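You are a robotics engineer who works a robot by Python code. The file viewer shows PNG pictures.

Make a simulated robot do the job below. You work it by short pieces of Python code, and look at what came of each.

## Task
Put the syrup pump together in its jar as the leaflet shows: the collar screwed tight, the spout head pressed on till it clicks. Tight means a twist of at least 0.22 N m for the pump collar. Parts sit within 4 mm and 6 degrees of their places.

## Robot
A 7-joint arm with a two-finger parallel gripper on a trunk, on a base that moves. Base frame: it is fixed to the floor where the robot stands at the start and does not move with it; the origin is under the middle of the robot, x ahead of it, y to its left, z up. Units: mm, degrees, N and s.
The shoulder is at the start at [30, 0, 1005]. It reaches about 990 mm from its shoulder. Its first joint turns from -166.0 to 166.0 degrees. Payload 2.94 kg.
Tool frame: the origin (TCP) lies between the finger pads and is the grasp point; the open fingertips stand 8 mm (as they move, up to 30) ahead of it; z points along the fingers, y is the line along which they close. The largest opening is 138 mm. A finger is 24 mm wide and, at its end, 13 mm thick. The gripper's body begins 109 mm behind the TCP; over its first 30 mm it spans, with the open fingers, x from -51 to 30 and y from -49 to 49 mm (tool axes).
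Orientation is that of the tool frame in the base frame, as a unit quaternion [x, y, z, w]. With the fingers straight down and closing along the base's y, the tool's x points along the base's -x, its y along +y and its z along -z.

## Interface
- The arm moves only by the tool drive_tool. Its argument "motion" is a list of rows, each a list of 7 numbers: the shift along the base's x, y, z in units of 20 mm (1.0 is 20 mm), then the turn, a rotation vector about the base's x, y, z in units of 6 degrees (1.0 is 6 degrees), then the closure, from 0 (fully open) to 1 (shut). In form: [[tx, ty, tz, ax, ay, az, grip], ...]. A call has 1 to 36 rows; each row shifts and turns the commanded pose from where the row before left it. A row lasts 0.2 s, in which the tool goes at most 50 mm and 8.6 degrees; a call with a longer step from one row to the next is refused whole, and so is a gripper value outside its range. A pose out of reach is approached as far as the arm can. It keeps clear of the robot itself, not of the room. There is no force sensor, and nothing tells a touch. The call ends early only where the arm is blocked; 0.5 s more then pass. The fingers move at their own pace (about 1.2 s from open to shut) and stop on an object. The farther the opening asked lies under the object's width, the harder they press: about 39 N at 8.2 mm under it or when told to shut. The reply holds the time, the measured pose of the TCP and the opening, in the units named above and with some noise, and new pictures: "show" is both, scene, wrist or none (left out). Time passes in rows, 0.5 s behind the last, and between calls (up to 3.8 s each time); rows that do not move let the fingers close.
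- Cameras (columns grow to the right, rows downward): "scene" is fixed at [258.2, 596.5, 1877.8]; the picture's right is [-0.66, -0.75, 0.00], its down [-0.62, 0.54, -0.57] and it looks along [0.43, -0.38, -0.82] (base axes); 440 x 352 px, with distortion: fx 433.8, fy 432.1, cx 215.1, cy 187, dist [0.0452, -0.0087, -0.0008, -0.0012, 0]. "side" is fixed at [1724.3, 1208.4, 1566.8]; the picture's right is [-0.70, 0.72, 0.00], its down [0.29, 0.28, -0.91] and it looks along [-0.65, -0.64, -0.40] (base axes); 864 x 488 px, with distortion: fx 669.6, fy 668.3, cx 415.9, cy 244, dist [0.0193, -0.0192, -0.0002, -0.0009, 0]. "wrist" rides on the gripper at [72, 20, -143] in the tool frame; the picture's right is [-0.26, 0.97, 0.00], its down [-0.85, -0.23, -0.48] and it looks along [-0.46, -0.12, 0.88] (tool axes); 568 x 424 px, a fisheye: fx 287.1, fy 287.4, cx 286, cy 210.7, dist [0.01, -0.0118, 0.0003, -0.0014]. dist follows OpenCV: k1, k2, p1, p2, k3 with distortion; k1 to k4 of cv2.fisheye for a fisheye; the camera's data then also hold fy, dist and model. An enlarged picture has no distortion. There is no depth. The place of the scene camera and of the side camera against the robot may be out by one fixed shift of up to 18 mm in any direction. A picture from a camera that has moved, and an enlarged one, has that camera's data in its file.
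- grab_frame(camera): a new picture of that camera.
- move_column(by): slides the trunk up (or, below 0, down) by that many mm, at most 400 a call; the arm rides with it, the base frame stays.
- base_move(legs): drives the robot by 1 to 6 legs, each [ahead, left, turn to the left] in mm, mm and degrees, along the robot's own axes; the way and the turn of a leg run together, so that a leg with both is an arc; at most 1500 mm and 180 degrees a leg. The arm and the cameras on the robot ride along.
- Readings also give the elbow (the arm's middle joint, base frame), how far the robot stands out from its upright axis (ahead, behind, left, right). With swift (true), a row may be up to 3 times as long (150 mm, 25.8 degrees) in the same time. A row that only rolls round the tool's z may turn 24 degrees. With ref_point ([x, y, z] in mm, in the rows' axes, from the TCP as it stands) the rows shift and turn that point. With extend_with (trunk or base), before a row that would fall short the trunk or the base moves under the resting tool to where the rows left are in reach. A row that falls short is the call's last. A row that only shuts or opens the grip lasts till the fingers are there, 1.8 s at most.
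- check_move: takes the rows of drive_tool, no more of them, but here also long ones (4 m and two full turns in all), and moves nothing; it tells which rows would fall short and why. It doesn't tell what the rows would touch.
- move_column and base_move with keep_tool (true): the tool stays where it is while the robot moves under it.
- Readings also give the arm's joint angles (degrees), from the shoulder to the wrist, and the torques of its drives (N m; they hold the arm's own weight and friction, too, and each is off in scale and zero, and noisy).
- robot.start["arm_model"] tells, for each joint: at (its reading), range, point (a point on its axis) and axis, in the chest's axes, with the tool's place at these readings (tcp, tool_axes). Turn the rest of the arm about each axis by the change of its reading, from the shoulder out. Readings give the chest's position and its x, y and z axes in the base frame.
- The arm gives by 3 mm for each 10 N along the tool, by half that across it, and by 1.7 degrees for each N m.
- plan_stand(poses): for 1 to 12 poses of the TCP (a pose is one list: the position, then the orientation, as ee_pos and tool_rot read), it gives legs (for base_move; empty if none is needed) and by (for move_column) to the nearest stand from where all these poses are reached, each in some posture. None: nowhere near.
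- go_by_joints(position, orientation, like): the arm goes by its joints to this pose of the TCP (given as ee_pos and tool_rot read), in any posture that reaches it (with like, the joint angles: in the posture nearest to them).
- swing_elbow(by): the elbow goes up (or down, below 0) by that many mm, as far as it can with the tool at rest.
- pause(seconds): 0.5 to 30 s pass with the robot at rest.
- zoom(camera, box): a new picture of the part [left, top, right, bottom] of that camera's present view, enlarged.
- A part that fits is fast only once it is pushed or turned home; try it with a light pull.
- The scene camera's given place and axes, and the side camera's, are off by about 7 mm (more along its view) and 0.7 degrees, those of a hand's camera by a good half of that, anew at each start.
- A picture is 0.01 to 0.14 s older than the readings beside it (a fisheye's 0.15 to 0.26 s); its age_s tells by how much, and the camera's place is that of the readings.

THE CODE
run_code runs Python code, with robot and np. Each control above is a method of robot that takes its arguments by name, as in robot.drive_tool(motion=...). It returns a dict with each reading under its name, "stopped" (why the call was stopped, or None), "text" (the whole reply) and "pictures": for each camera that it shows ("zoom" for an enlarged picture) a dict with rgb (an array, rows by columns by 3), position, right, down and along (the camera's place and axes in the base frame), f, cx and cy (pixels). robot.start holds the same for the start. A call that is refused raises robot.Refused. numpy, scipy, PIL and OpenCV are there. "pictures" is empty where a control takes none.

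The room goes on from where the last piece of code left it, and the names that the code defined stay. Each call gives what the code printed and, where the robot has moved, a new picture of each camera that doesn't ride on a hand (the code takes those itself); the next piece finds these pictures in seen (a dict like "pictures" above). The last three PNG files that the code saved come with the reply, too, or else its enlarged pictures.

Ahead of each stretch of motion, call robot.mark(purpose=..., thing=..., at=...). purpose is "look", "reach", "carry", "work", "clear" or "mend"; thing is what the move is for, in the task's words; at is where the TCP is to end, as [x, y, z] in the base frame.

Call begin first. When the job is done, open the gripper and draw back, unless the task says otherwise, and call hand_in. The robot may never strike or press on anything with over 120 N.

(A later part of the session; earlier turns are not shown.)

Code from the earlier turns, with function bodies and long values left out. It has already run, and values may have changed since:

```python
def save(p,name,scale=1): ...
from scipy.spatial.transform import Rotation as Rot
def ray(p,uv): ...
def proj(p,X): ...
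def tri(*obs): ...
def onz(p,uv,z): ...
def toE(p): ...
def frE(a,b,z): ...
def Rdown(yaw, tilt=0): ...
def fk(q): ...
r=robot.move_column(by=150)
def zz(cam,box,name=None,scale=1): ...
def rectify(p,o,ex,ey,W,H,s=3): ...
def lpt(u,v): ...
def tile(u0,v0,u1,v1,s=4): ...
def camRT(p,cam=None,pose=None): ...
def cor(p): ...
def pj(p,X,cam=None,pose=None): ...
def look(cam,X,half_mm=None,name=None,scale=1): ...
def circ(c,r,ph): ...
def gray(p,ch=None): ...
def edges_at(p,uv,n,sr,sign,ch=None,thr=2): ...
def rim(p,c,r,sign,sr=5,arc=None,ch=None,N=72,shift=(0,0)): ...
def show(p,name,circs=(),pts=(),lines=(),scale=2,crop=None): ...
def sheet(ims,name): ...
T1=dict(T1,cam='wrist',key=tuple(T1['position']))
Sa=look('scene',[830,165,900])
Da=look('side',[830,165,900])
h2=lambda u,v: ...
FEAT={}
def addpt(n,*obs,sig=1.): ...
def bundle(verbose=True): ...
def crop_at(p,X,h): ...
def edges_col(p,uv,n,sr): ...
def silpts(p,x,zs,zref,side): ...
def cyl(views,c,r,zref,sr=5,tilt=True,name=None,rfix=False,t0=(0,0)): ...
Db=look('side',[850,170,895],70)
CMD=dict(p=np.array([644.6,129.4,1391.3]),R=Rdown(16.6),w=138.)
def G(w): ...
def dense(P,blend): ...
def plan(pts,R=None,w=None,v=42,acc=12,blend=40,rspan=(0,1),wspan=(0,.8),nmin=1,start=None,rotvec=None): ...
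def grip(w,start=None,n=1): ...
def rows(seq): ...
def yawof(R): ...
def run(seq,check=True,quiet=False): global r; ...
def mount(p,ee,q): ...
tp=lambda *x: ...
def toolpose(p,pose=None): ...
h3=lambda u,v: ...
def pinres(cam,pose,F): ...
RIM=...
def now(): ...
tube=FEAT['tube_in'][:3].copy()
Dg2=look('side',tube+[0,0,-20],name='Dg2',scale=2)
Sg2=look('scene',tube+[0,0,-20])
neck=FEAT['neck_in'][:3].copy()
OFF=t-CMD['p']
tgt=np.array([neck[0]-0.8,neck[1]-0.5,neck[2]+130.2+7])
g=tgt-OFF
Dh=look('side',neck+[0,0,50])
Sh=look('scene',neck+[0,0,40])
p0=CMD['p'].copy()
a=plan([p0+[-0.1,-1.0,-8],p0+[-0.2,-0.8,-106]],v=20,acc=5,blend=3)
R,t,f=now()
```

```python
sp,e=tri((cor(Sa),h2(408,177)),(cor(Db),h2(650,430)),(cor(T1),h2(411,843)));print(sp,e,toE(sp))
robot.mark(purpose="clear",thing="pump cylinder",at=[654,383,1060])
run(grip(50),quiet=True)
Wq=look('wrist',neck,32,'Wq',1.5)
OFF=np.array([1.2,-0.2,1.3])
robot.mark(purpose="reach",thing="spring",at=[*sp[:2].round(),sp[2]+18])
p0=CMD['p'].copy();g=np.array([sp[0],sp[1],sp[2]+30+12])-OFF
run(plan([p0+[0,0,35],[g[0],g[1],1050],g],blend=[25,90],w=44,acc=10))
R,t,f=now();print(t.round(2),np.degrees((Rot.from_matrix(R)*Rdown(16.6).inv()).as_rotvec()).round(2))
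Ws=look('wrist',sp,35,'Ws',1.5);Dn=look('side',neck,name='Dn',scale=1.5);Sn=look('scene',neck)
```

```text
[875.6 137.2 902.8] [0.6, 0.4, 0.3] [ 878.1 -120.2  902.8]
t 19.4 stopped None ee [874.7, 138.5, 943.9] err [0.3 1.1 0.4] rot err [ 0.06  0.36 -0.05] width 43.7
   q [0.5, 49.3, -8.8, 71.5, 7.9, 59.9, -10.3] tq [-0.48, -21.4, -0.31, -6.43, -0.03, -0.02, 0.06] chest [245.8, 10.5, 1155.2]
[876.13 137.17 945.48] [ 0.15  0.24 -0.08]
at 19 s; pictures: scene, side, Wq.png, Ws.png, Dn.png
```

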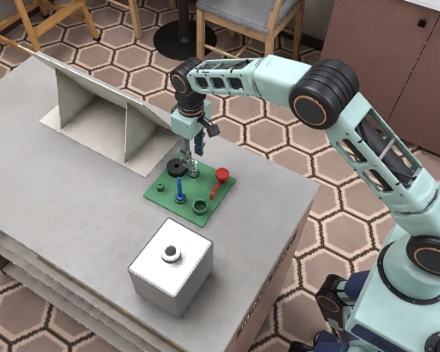

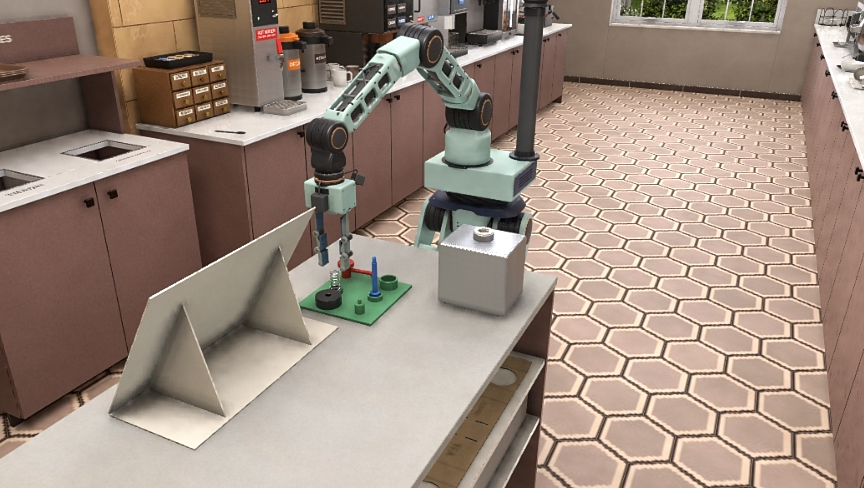

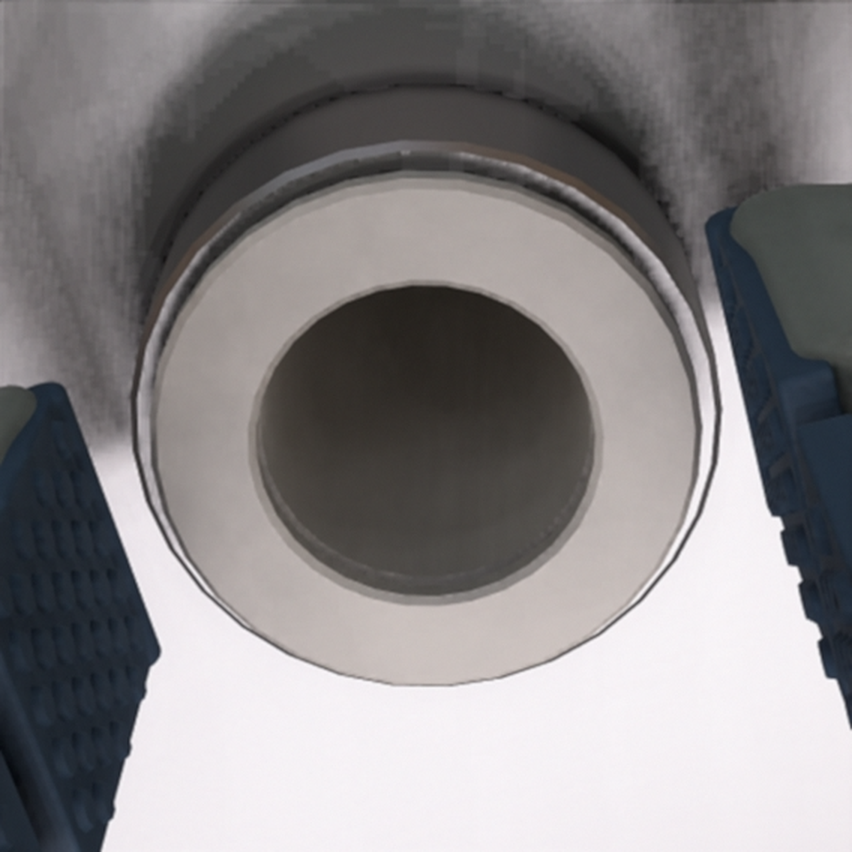

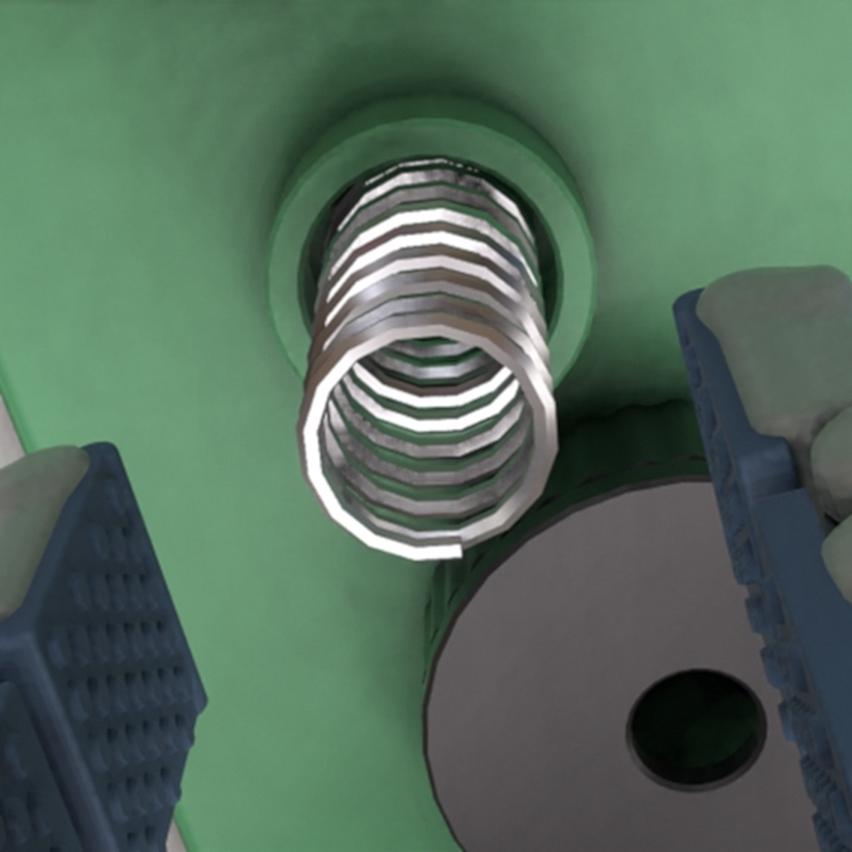

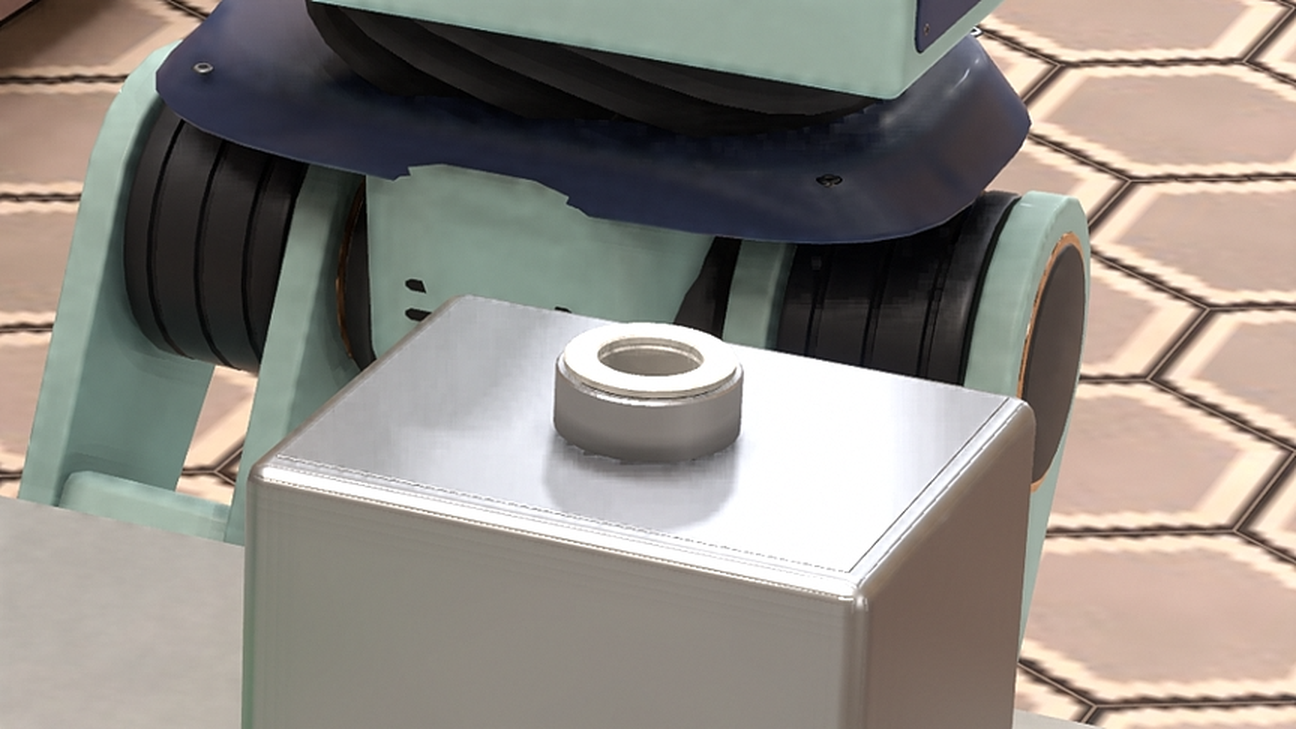

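```python
h15=lambda u,v:((u+.5)/1.5-.5,(v+.5)/1.5-.5)
addpt('bore',(Wq,h15(427,440)),(Dn,h15(650,357)),sig=4)
FEAT['bore'][3]=12.82
bundle(False)
for it in range(2):
    RIM=[o for o in RIM if o[0]!='bore' and o[1]['p'] is not Ws]
    RIM+=[('bore',rim(p,FEAT['bore'][:3],FEAT['bore'][3],1,sr)) for p,sr in((Wq,8),(Dn,4),(Sn,4))]+[('col_in',rim(Ws,FEAT['col_in'][:3],FEAT['col_in'][3],1,6))]
    bundle(it==1)
print('spring',onz(cor(Ws),h15(428,441),902.8),'holder',onz(cor(Ws),h15(433,277),860))
R,t,f=now();print(t)
```

```text
cost 111.3 {'scene': [-10.01, -5.19, 4.71, -0.09, 0.46, -0.17], 'side': [-3.79, -1.86, -6.47, 0.1, 0.48, 0.03], 'wrist': [1.54, 1.41, 1.0, 0.02, -0.05, -0.06]}
tube_in [770.25 202.75 958.72  12.82] [796.  -27.1 958.7]
col_in [920.14 166.34 871.79   7.03] [ 929.1 -105.1  871.8]
pist_top [831.93 222.59 952.84   0.  ] [860.8 -25.9 952.8]
head_top [803.69  91.53 889.12  -0.  ] [ 796.1 -143.3  889.1]
peg [896.54 243.45 881.86   0.  ] [928.7 -24.4 881.9]
neck_in [ 653.63  383.34 1006.66   16.52] [ 736.2  179.3 1006.7]
leaf_top [ 971.57  211.62 1109.14    0.  ] [ 991.4  -76.5 1109.1]
leaf_b [962.58 250.22 845.51   0.  ] [993.9 -36.9 845.5]
leaf_b2 [1361.33  374.74  848.12    0.  ] [1411.6  -32.3  848.1]
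pin_d [ 13.5   47.76 -10.3   -0.  ] [ 26.7  41.9 -10.3]
pin_p [ 13.85  48.58 -50.2   -0.  ] [ 27.2  42.5 -50.2]
bore [ 653.7   383.3  1009.26   12.8 ] [ 736.3  179.3 1009.3]
[[-0.01, -0.27, -0.09, -0.04, -0.01, -0.02], [-0.17, 0.23, -0.09, 0.03, -0.01, 0.05], [0.09, -0.12, 0.28, -0.01, -0.01, -0.0], [-0.01, -0.0, 0.19, -0.02, 0.03, -0.03], [0.05, 0.15, -0.29, 0.0, 0.01, 0.0]]
spring [876.1 137.2 902.8] holder [875.6 137.4 860. ]
[876.155671   137.33449182 945.1870456 ]
at 19 s; pictures: none, as the robot has not moved
```

```python
def state():
    R,t,f=now();print('tool',t.round(2),'lean/yaw',np.degrees((Rot.from_matrix(R)*CMD['R'].inv()).as_rotvec()).round(2),'off',(t-CMD['p']).round(2));return R,t
bore=FEAT['bore'][:3].copy()
robot.mark(purpose="reach",thing="spring",at=[876,137,921])
a=plan([CMD['p']+[0,0,-24.2]],w=33,acc=6,wspan=(0,1))
run(a+grip(18,a[-1]))
R,t=state()
if 20<r['width']<25:
    robot.mark(purpose="carry",thing="spring",at=[654,383,1043])
    OFF=np.array([1.8,0,1.2]);g=np.array([bore[0],bore[1],bore[2]+(t[2]-850)+6])-OFF;p0=CMD['p'].copy()
    run(plan([[p0[0],p0[1],g[2]+20],[g[0],g[1],g[2]+20],g],blend=[90,20],v=38,acc=9))
    R,t=state()
Dh=look('side',bore+[0,0,30],name='Dh',scale=1.5);Sh=look('scene',bore+[0,0,25],name='Sh',scale=2);Wh=look('wrist',bore+[0,0,25],35,'Wh',1.5)
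```

```text
t 21.0 stopped None ee [875.4, 136.7, 919.9] err [ 1.  -0.7  0.6] rot err [ 0.19  0.26 -0.05] width 21.6
   q [0.7, 51.2, -8.5, 72.3, 8.1, 57.2, -10.5] tq [-0.12, -21.32, 0.19, -6.15, -0.1, 0.03, -0.02] chest [245.9, 10.5, 1155.2]
tool [875.64 136.53 920.9 ] lean/yaw [ 0.14  0.16 -0.08] off [ 1.24 -0.87  1.6 ]
t 24.8 stopped None ee [650.8, 384.1, 1085.9] err [-1.1  0.8  0.9] rot err [ 0.06  0.36 -0.05] width 21.6
   q [-31.5, 26.2, -6.0, 87.0, 3.1, 67.0, 24.9] tq [0.3, -17.05, 0.77, -7.18, -0.01, -0.05, 0.01] chest [246.0, 10.6, 1155.8]
tool [ 652.22  383.48 1085.78] lean/yaw [ 0.14  0.17 -0.11] off [0.32 0.19 0.82]
at 25 s; pictures: scene, side, Dh.png, Sh.png, Wh.png
```

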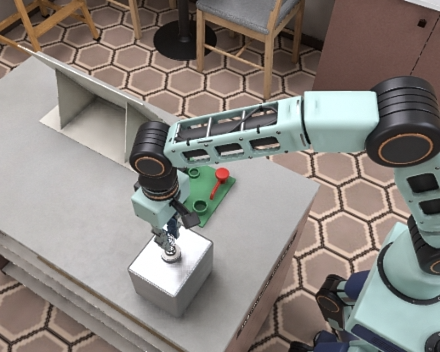

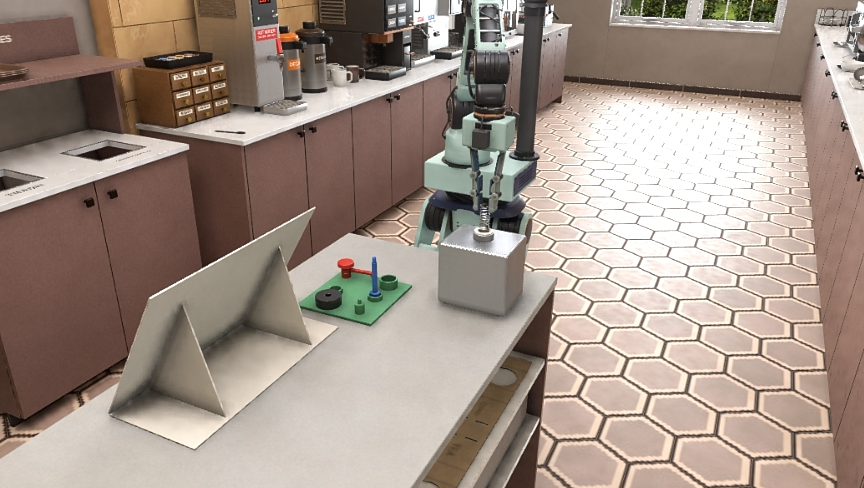

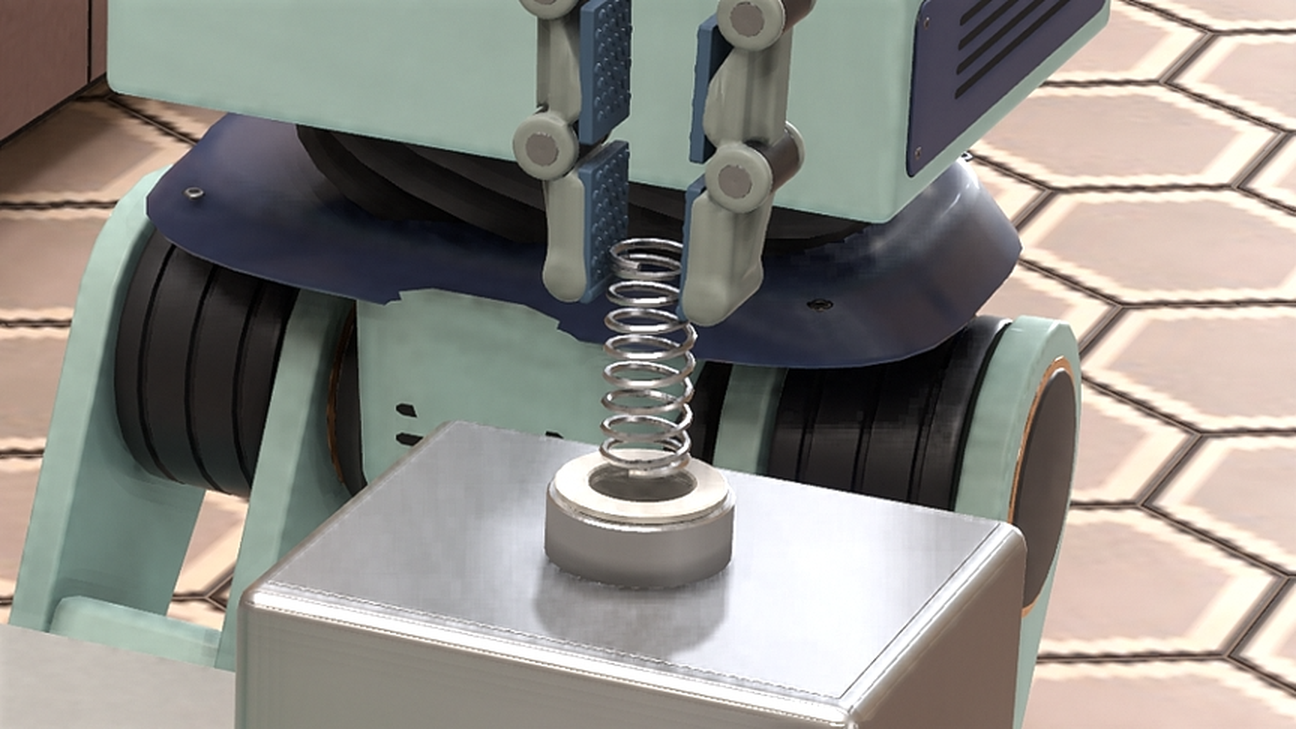

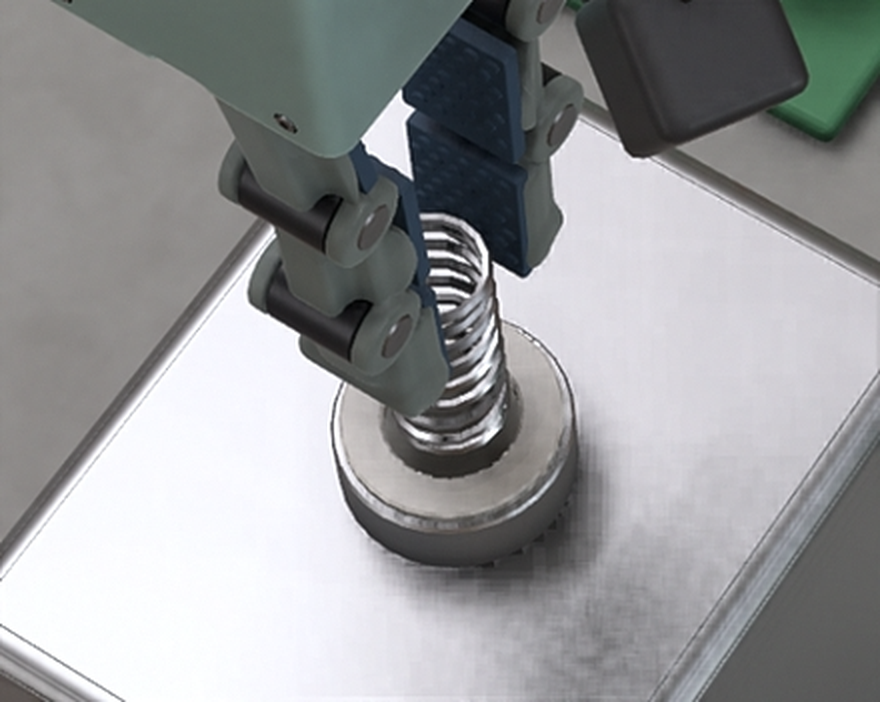

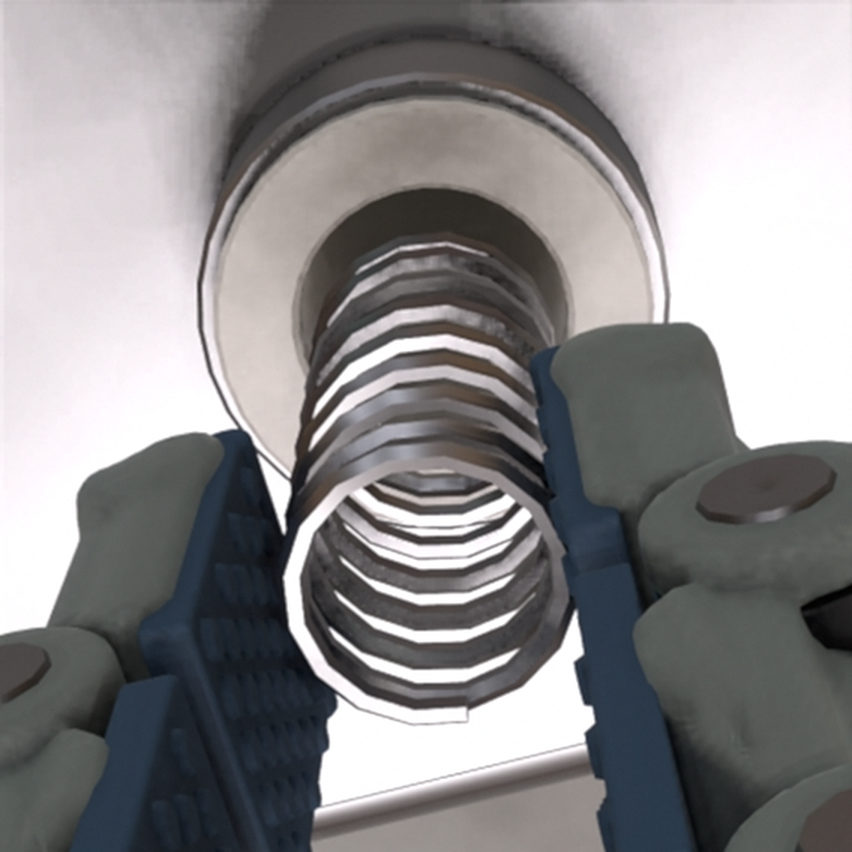

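```python
# outline of the lowest turn
def lateral(p,uv1,uv2,z):
    m=(np.array(uv1)+np.array(uv2))/2;return (cor(p),m)
c=np.array([652.4,383.8]);
ims=[]
for p in (Dh,Sh,Wh):
    zs=np.array([1016.,1068]);x=np.array([*c,11.3,0,0])
    ims.append(show(p,None,[(np.r_[c,1016],11.3),(bore,12.8),(np.r_[c,1068],11.3)],lines=[silpts(p,x,zs,1016,1),silpts(p,x,zs,1016,-1)],scale=4 if p is not Wh else 2,crop=crop_at(p,bore+[0,0,28],100 if p is not Wh else 200)))
sheet(ims[:2],'s1');ims[2].save('s2.png')
```

```text
at 25 s; pictures: s1.png, s2.png
```

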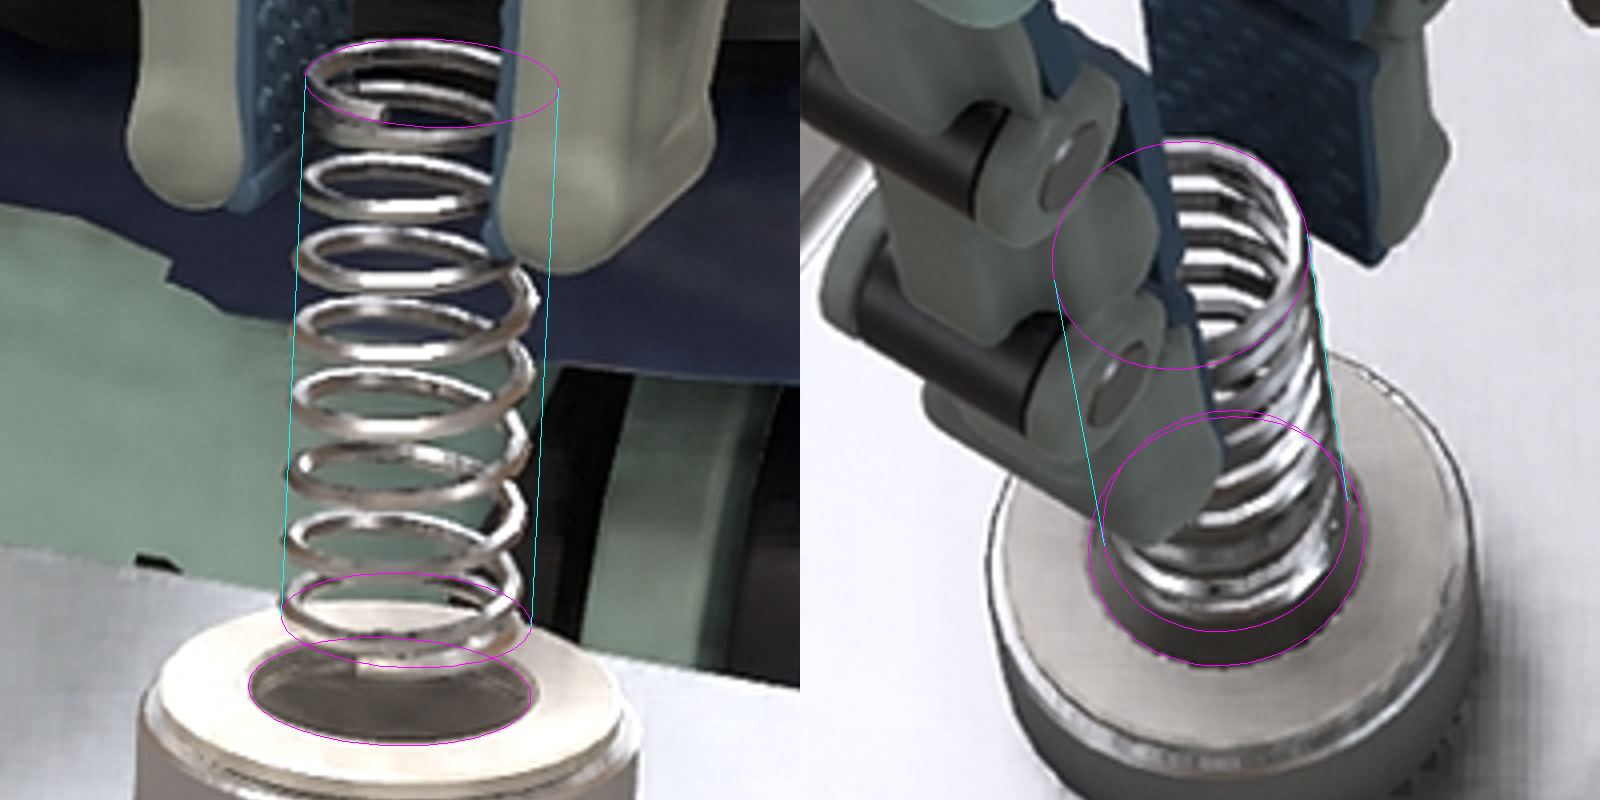

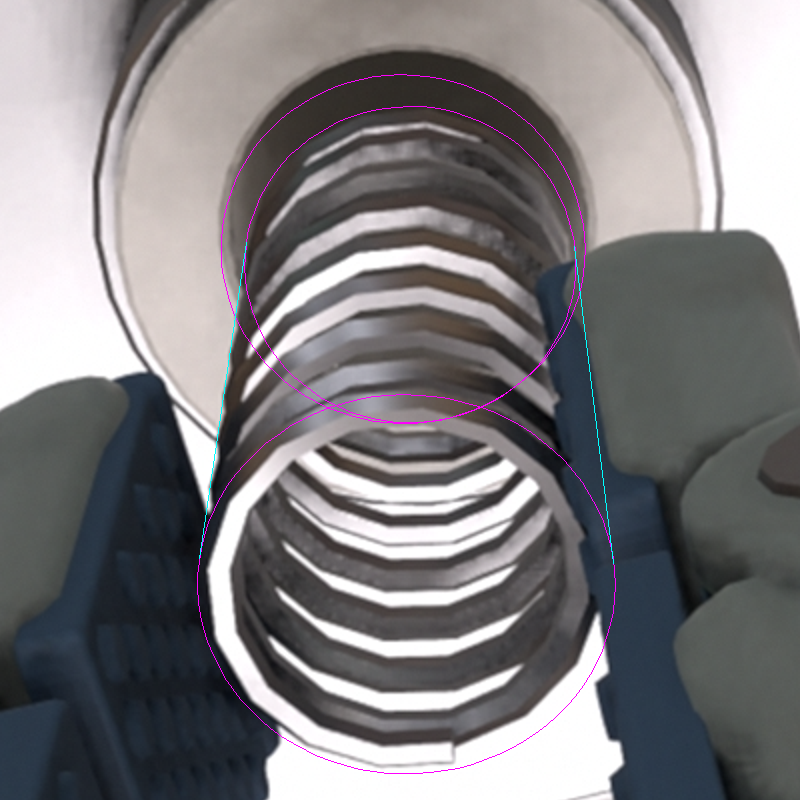

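```python
Wh2=look('wrist',bore+[0,0,25],35);print(Wh['position'],Wh2['position'],Wh['age_s'],Wh2['age_s'],np.abs(Wh2['rgb'].astype(float)-Wh['rgb']).mean())
show(Wh2,'s2',[(np.r_[c,1016],11.3),(bore,12.8),(np.r_[c,1068],11.3)],scale=2)
```

```text
[ 576.6  381.4 1227.5] [ 576.6  381.4 1227.5] 0.215 0.215 8.426055304833698
at 25 s; pictures: s2.png
```

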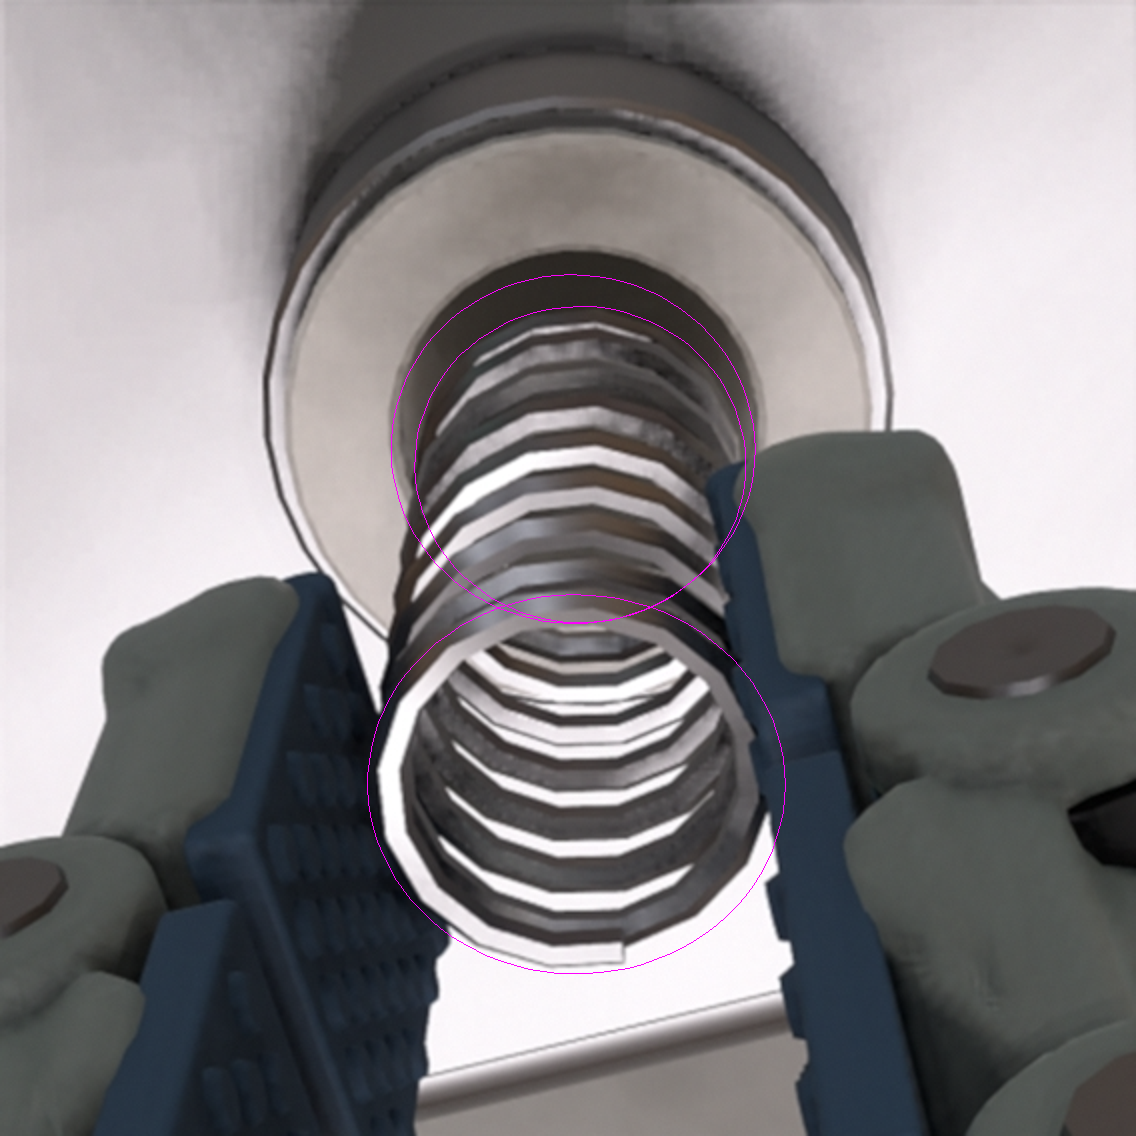

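```python
robot.mark(purpose="carry",thing="spring",at=[654,383,1041])
p0=CMD['p'].copy()
a=plan([p0+[0.7,-0.1,-4],p0+[0.7,-0.1,-44.8]],v=14,acc=4,blend=2)
run(a)
R,t=state()
Dh=look('side',bore+[0,0,20],name='Dh',scale=1.5)
```

```text
t 26.4 stopped None ee [653.7, 383.4, 1039.9] err [ 1.1  0.2 -0.3] rot err [ 0.19  0.26 -0.05] width 21.6
   q [-31.2, 28.9, -5.7, 90.5, 3.4, 60.8, 24.6] tq [0.47, -16.94, 0.48, -7.1, -0.05, -0.03, 0.04] chest [245.9, 10.5, 1155.8]
tool [ 653.5   382.13 1041.62] lean/yaw [ 0.06  0.21 -0.08] off [ 0.89 -1.07  1.46]
at 26 s; pictures: scene, side, Dh.png
```

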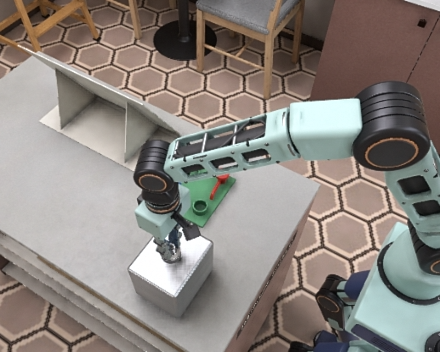

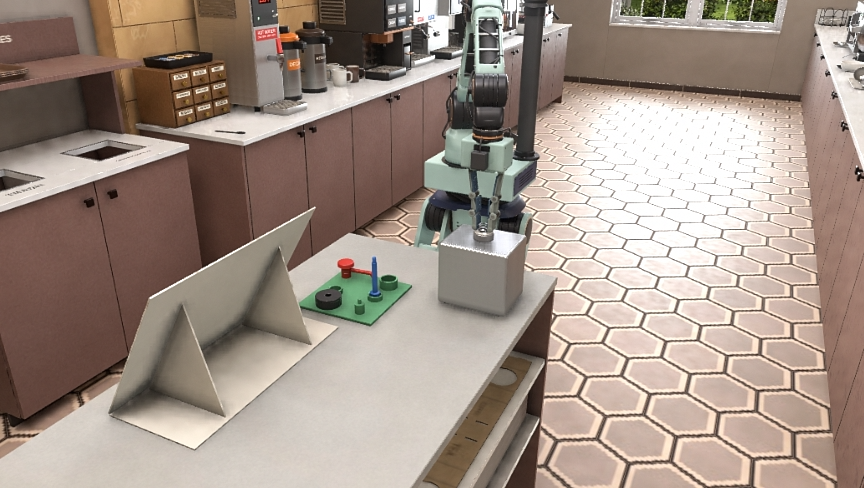

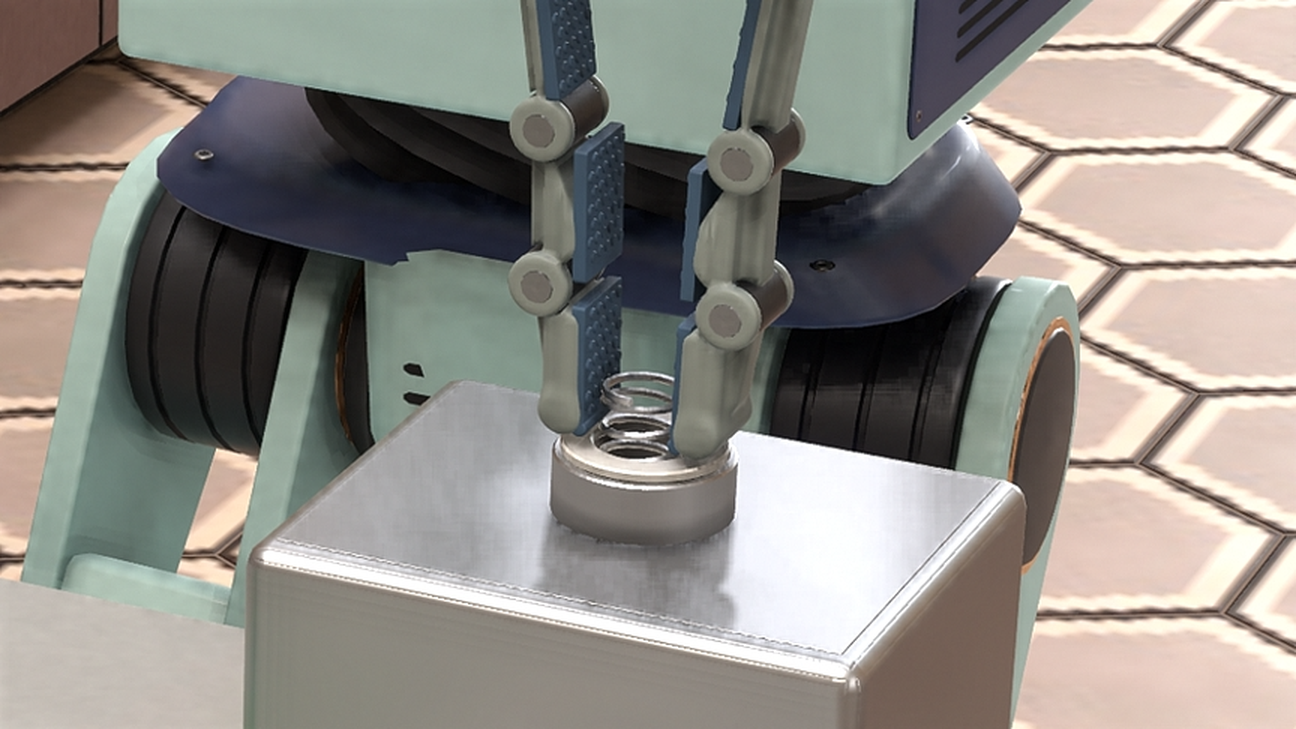

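```python
robot.mark(purpose="clear",thing="spring",at=[654,383,1070])
run(grip(36,n=2),quiet=True)
Wq2=look('wrist',bore,25,'Wq2',1.5);Sq2=look('scene',bore,name='Sq2',scale=2)
R,t=state()
xp=cyl([(Sa,885,935),(Da,875,935),(T1,890,935)],FEAT['pist_top'],5.8,935)
```

```text
tool [ 653.5   382.14 1041.52] lean/yaw [ 0.06  0.21 -0.07] off [ 0.89 -1.05  1.36]
cyl xy [832.22 222.7 ] E [861.1 -25.8 935. ] r 5.79 lean [-0.19 -0.11] rms 0.12
at 27 s; pictures: scene, side, Wq2.png, Sq2.png
```

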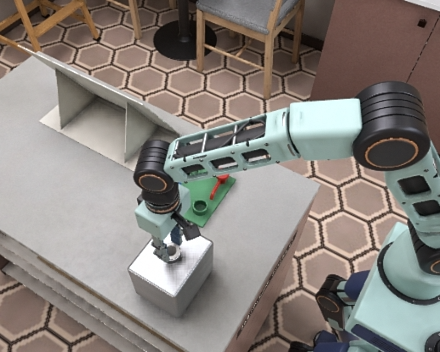

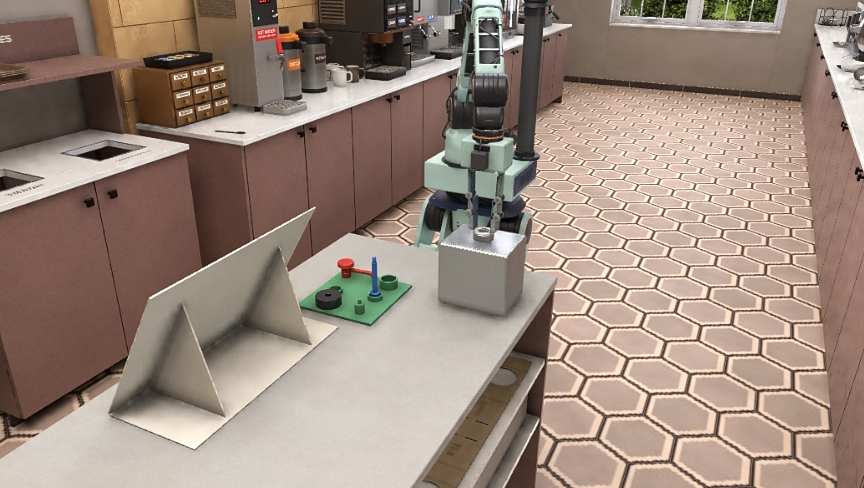

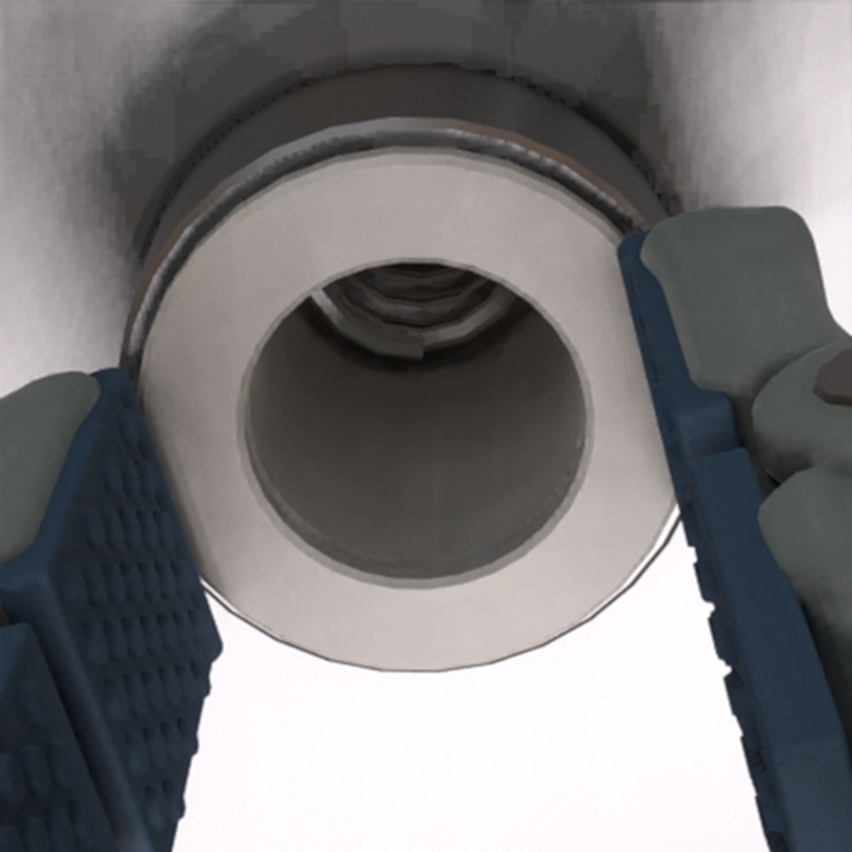

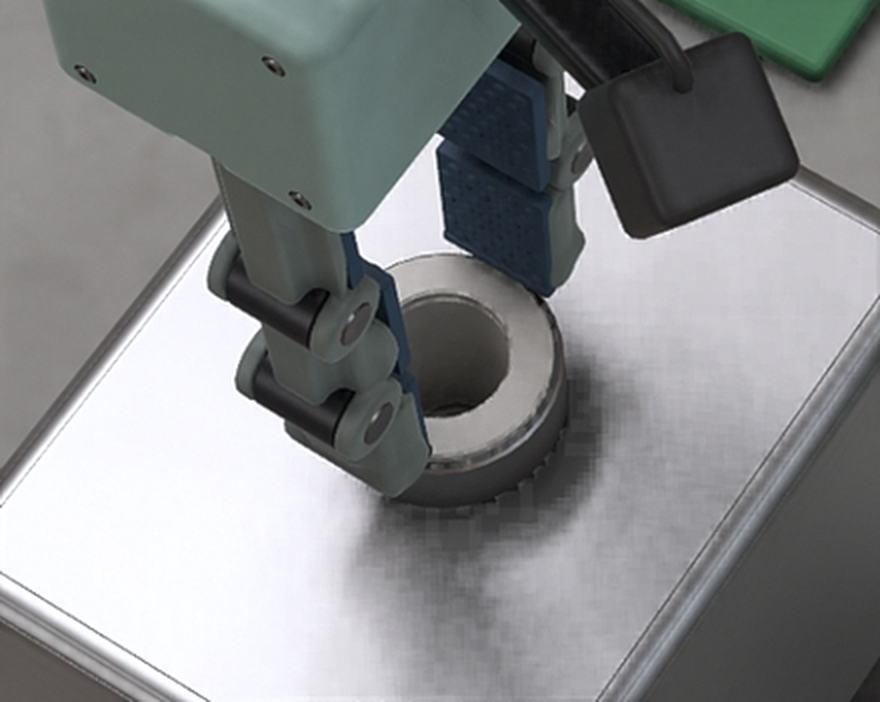

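```python
o,d=ray(cor(Wq2),h15(415,358))
for z in range(960,975,2):
    P=o+d*(z-o[2])/d[2];print(z,np.linalg.norm(P[:2]-bore[:2]).round(1),end='; ')
print()
pist=np.array([832.2,222.7]);OFF=np.array([1.4,-0.3,1.5])
robot.mark(purpose="reach",thing="piston",at=[832,223,948])
p0=CMD['p'].copy();g=np.r_[pist,948]-OFF
a=plan([p0+[0,0,25],[g[0],g[1],1062],g],blend=[20,60],w=30,acc=8)
run(a+grip(30,a[-1]))
R,t=state()
Wp=look('wrist',[*pist,925],35,'Wp',1.5);Dp=look('side',[*pist,905],name='Dp',scale=1.5)
```

```text
960 13.2; 962 12.4; 964 11.6; 966 10.9; 968 10.1; 970 9.3; 972 8.5; 974 7.8; 
t 30.3 stopped None ee [831.1, 222.5, 946.5] err [ 0.3 -0.5  0. ] rot err [ 0.02 -0.11  0.08] width 30.1
   q [-8.0, 45.8, -7.4, 77.7, 6.2, 56.7, -0.7] tq [0.01, -20.97, -0.25, -6.51, 0.02, 0.01, 0.0] chest [246.0, 10.5, 1155.8]
tool [831.87 222.96 947.28] lean/yaw [-0.01 -0.14 -0.08] off [ 1.07 -0.04  0.78]
at 30 s; pictures: scene, side, Wp.png, Dp.png
```

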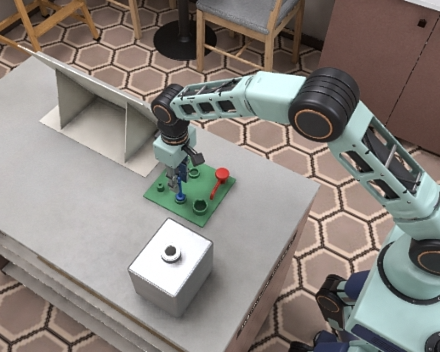

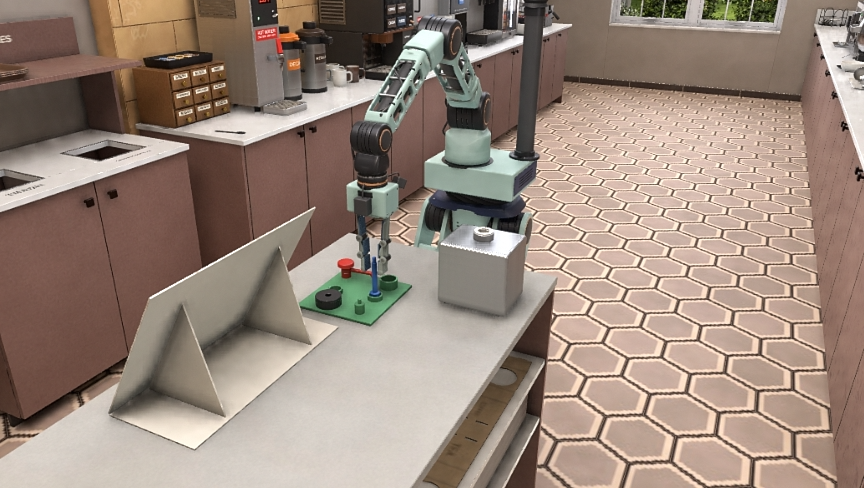

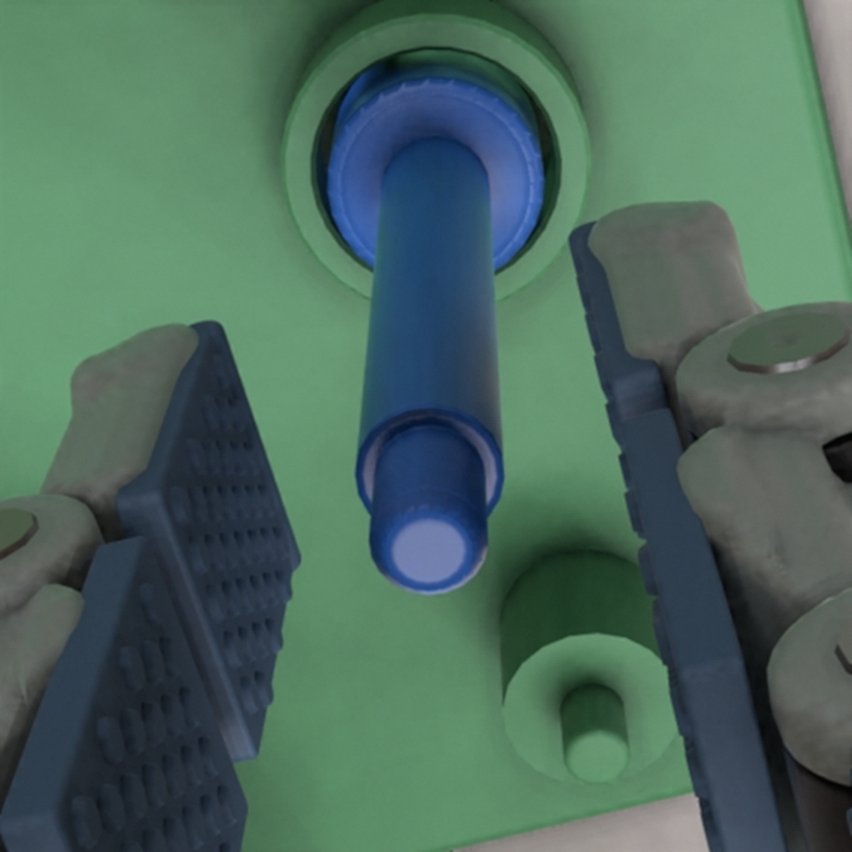

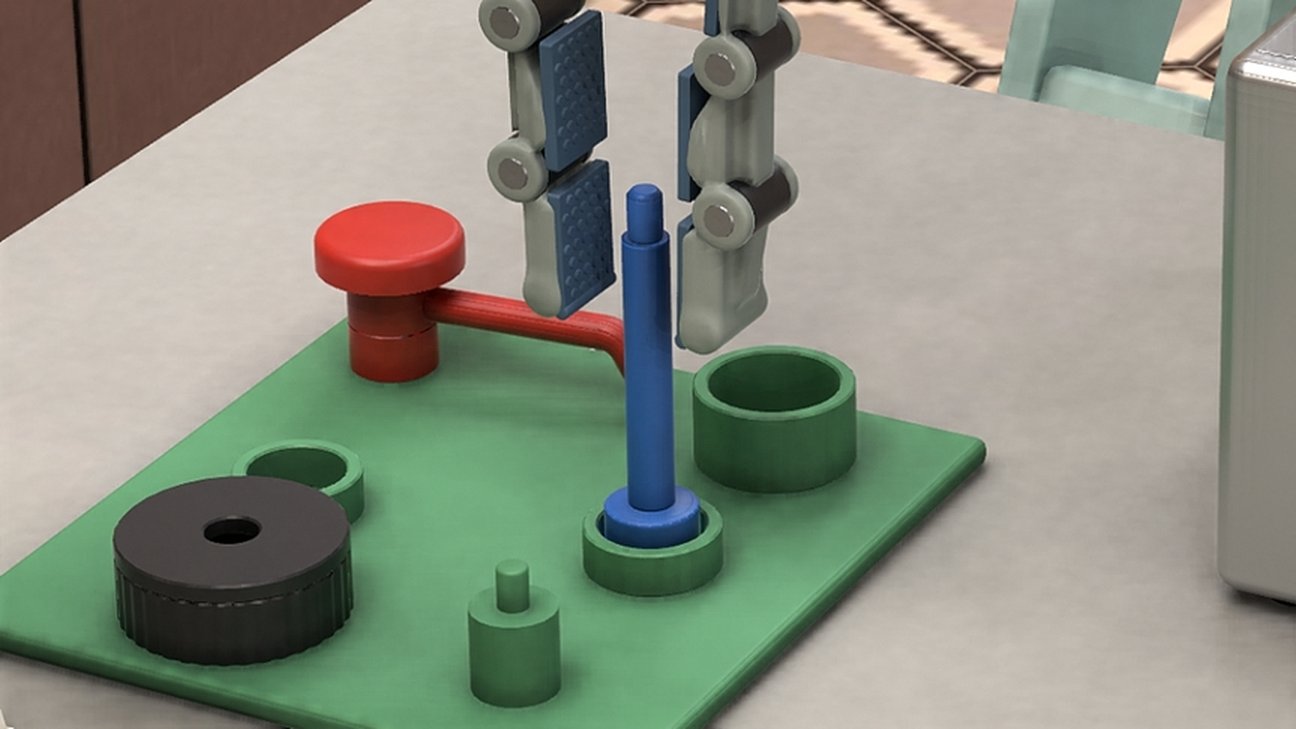

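```python
robot.mark(purpose="reach",thing="piston",at=[832,223,947])
run(grip(5.5))
R,t=state();zp=t[2]-850
if 8<r['width']<13:
    robot.mark(purpose="carry",thing="piston",at=[654,383,1063])
    OFF=np.array([1.0,-0.1,1.0]);g=np.array([bore[0],bore[1],bore[2]+zp+5])-OFF;p0=CMD['p'].copy()
    a=plan([[p0[0],p0[1],g[2]+28],[g[0],g[1],g[2]+28],g],blend=[90,22],v=38,acc=7)
    run(a+grip(5.5,a[-1]))
    R,t=state()
Dh=look('side',bore+[0,0,30]);Sh=look('scene',bore+[0,0,25]);Wh=look('wrist',bore+[0,0,25],35)
x=cyl([(Sh,1034,1055),(Dh,1034,1075),(Wh,1034,1090)],t,5.8,1014,name='c1',sr=7)
x2=cyl([(Sh,1020,1026),(Dh,1020,1026)],x,12,1014,tilt=False,sr=4)
print(bore)
sheet([show(p,None,[(bore,12.8)],scale=3,crop=crop_at(p,bore+[0,0,15],h)) for p,h in((Dh,90),(Sh,90))],'s1');show(Wh,'s2',[(bore,12.8)])
```

```text
t 31.5 stopped None ee [831.0, 222.6, 946.6] err [ 0.2 -0.4  0.1] rot err [ 0.02 -0.11  0.08] width 12.3
   q [-8.0, 45.8, -7.4, 77.8, 6.2, 56.7, -0.7] tq [-0.09, -20.28, 0.29, -6.48, -0.02, 0.04, 0.02] chest [245.9, 10.5, 1155.8]
tool [831.8  223.09 947.4 ] lean/yaw [-0.   -0.15 -0.07] off [1.   0.09 0.9 ]
t 35.4 stopped None ee [651.6, 382.4, 1111.4] err [-1.1 -1.   0.7] rot err [0.23 0.03 0.08] width 12.3
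   q [-29.5, 25.0, -3.3, 84.5, 1.7, 70.5, 25.9] tq [-0.18, -15.88, 0.56, -7.25, -0.03, -0.07, 0.08] chest [245.9, 10.5, 1155.8]
tool [ 652.73  382.64 1112.31] lean/yaw [ 0.27  0.08 -0.02] off [ 0.03 -0.76  1.64]
cyl xy [653.67 383.42] E [ 736.3  179.4 1014. ] r 5.95 lean [-0.03 -0.67] rms 0.46
cyl xy [653.55 383.48] E [ 736.2  179.5 1014. ] r 11.88 lean [-0. -0.] rms 0.14
[ 653.70275965  383.29817657 1009.26386734]
at 35 s; pictures: scene, side, c1.png, s1.png, s2.png
```

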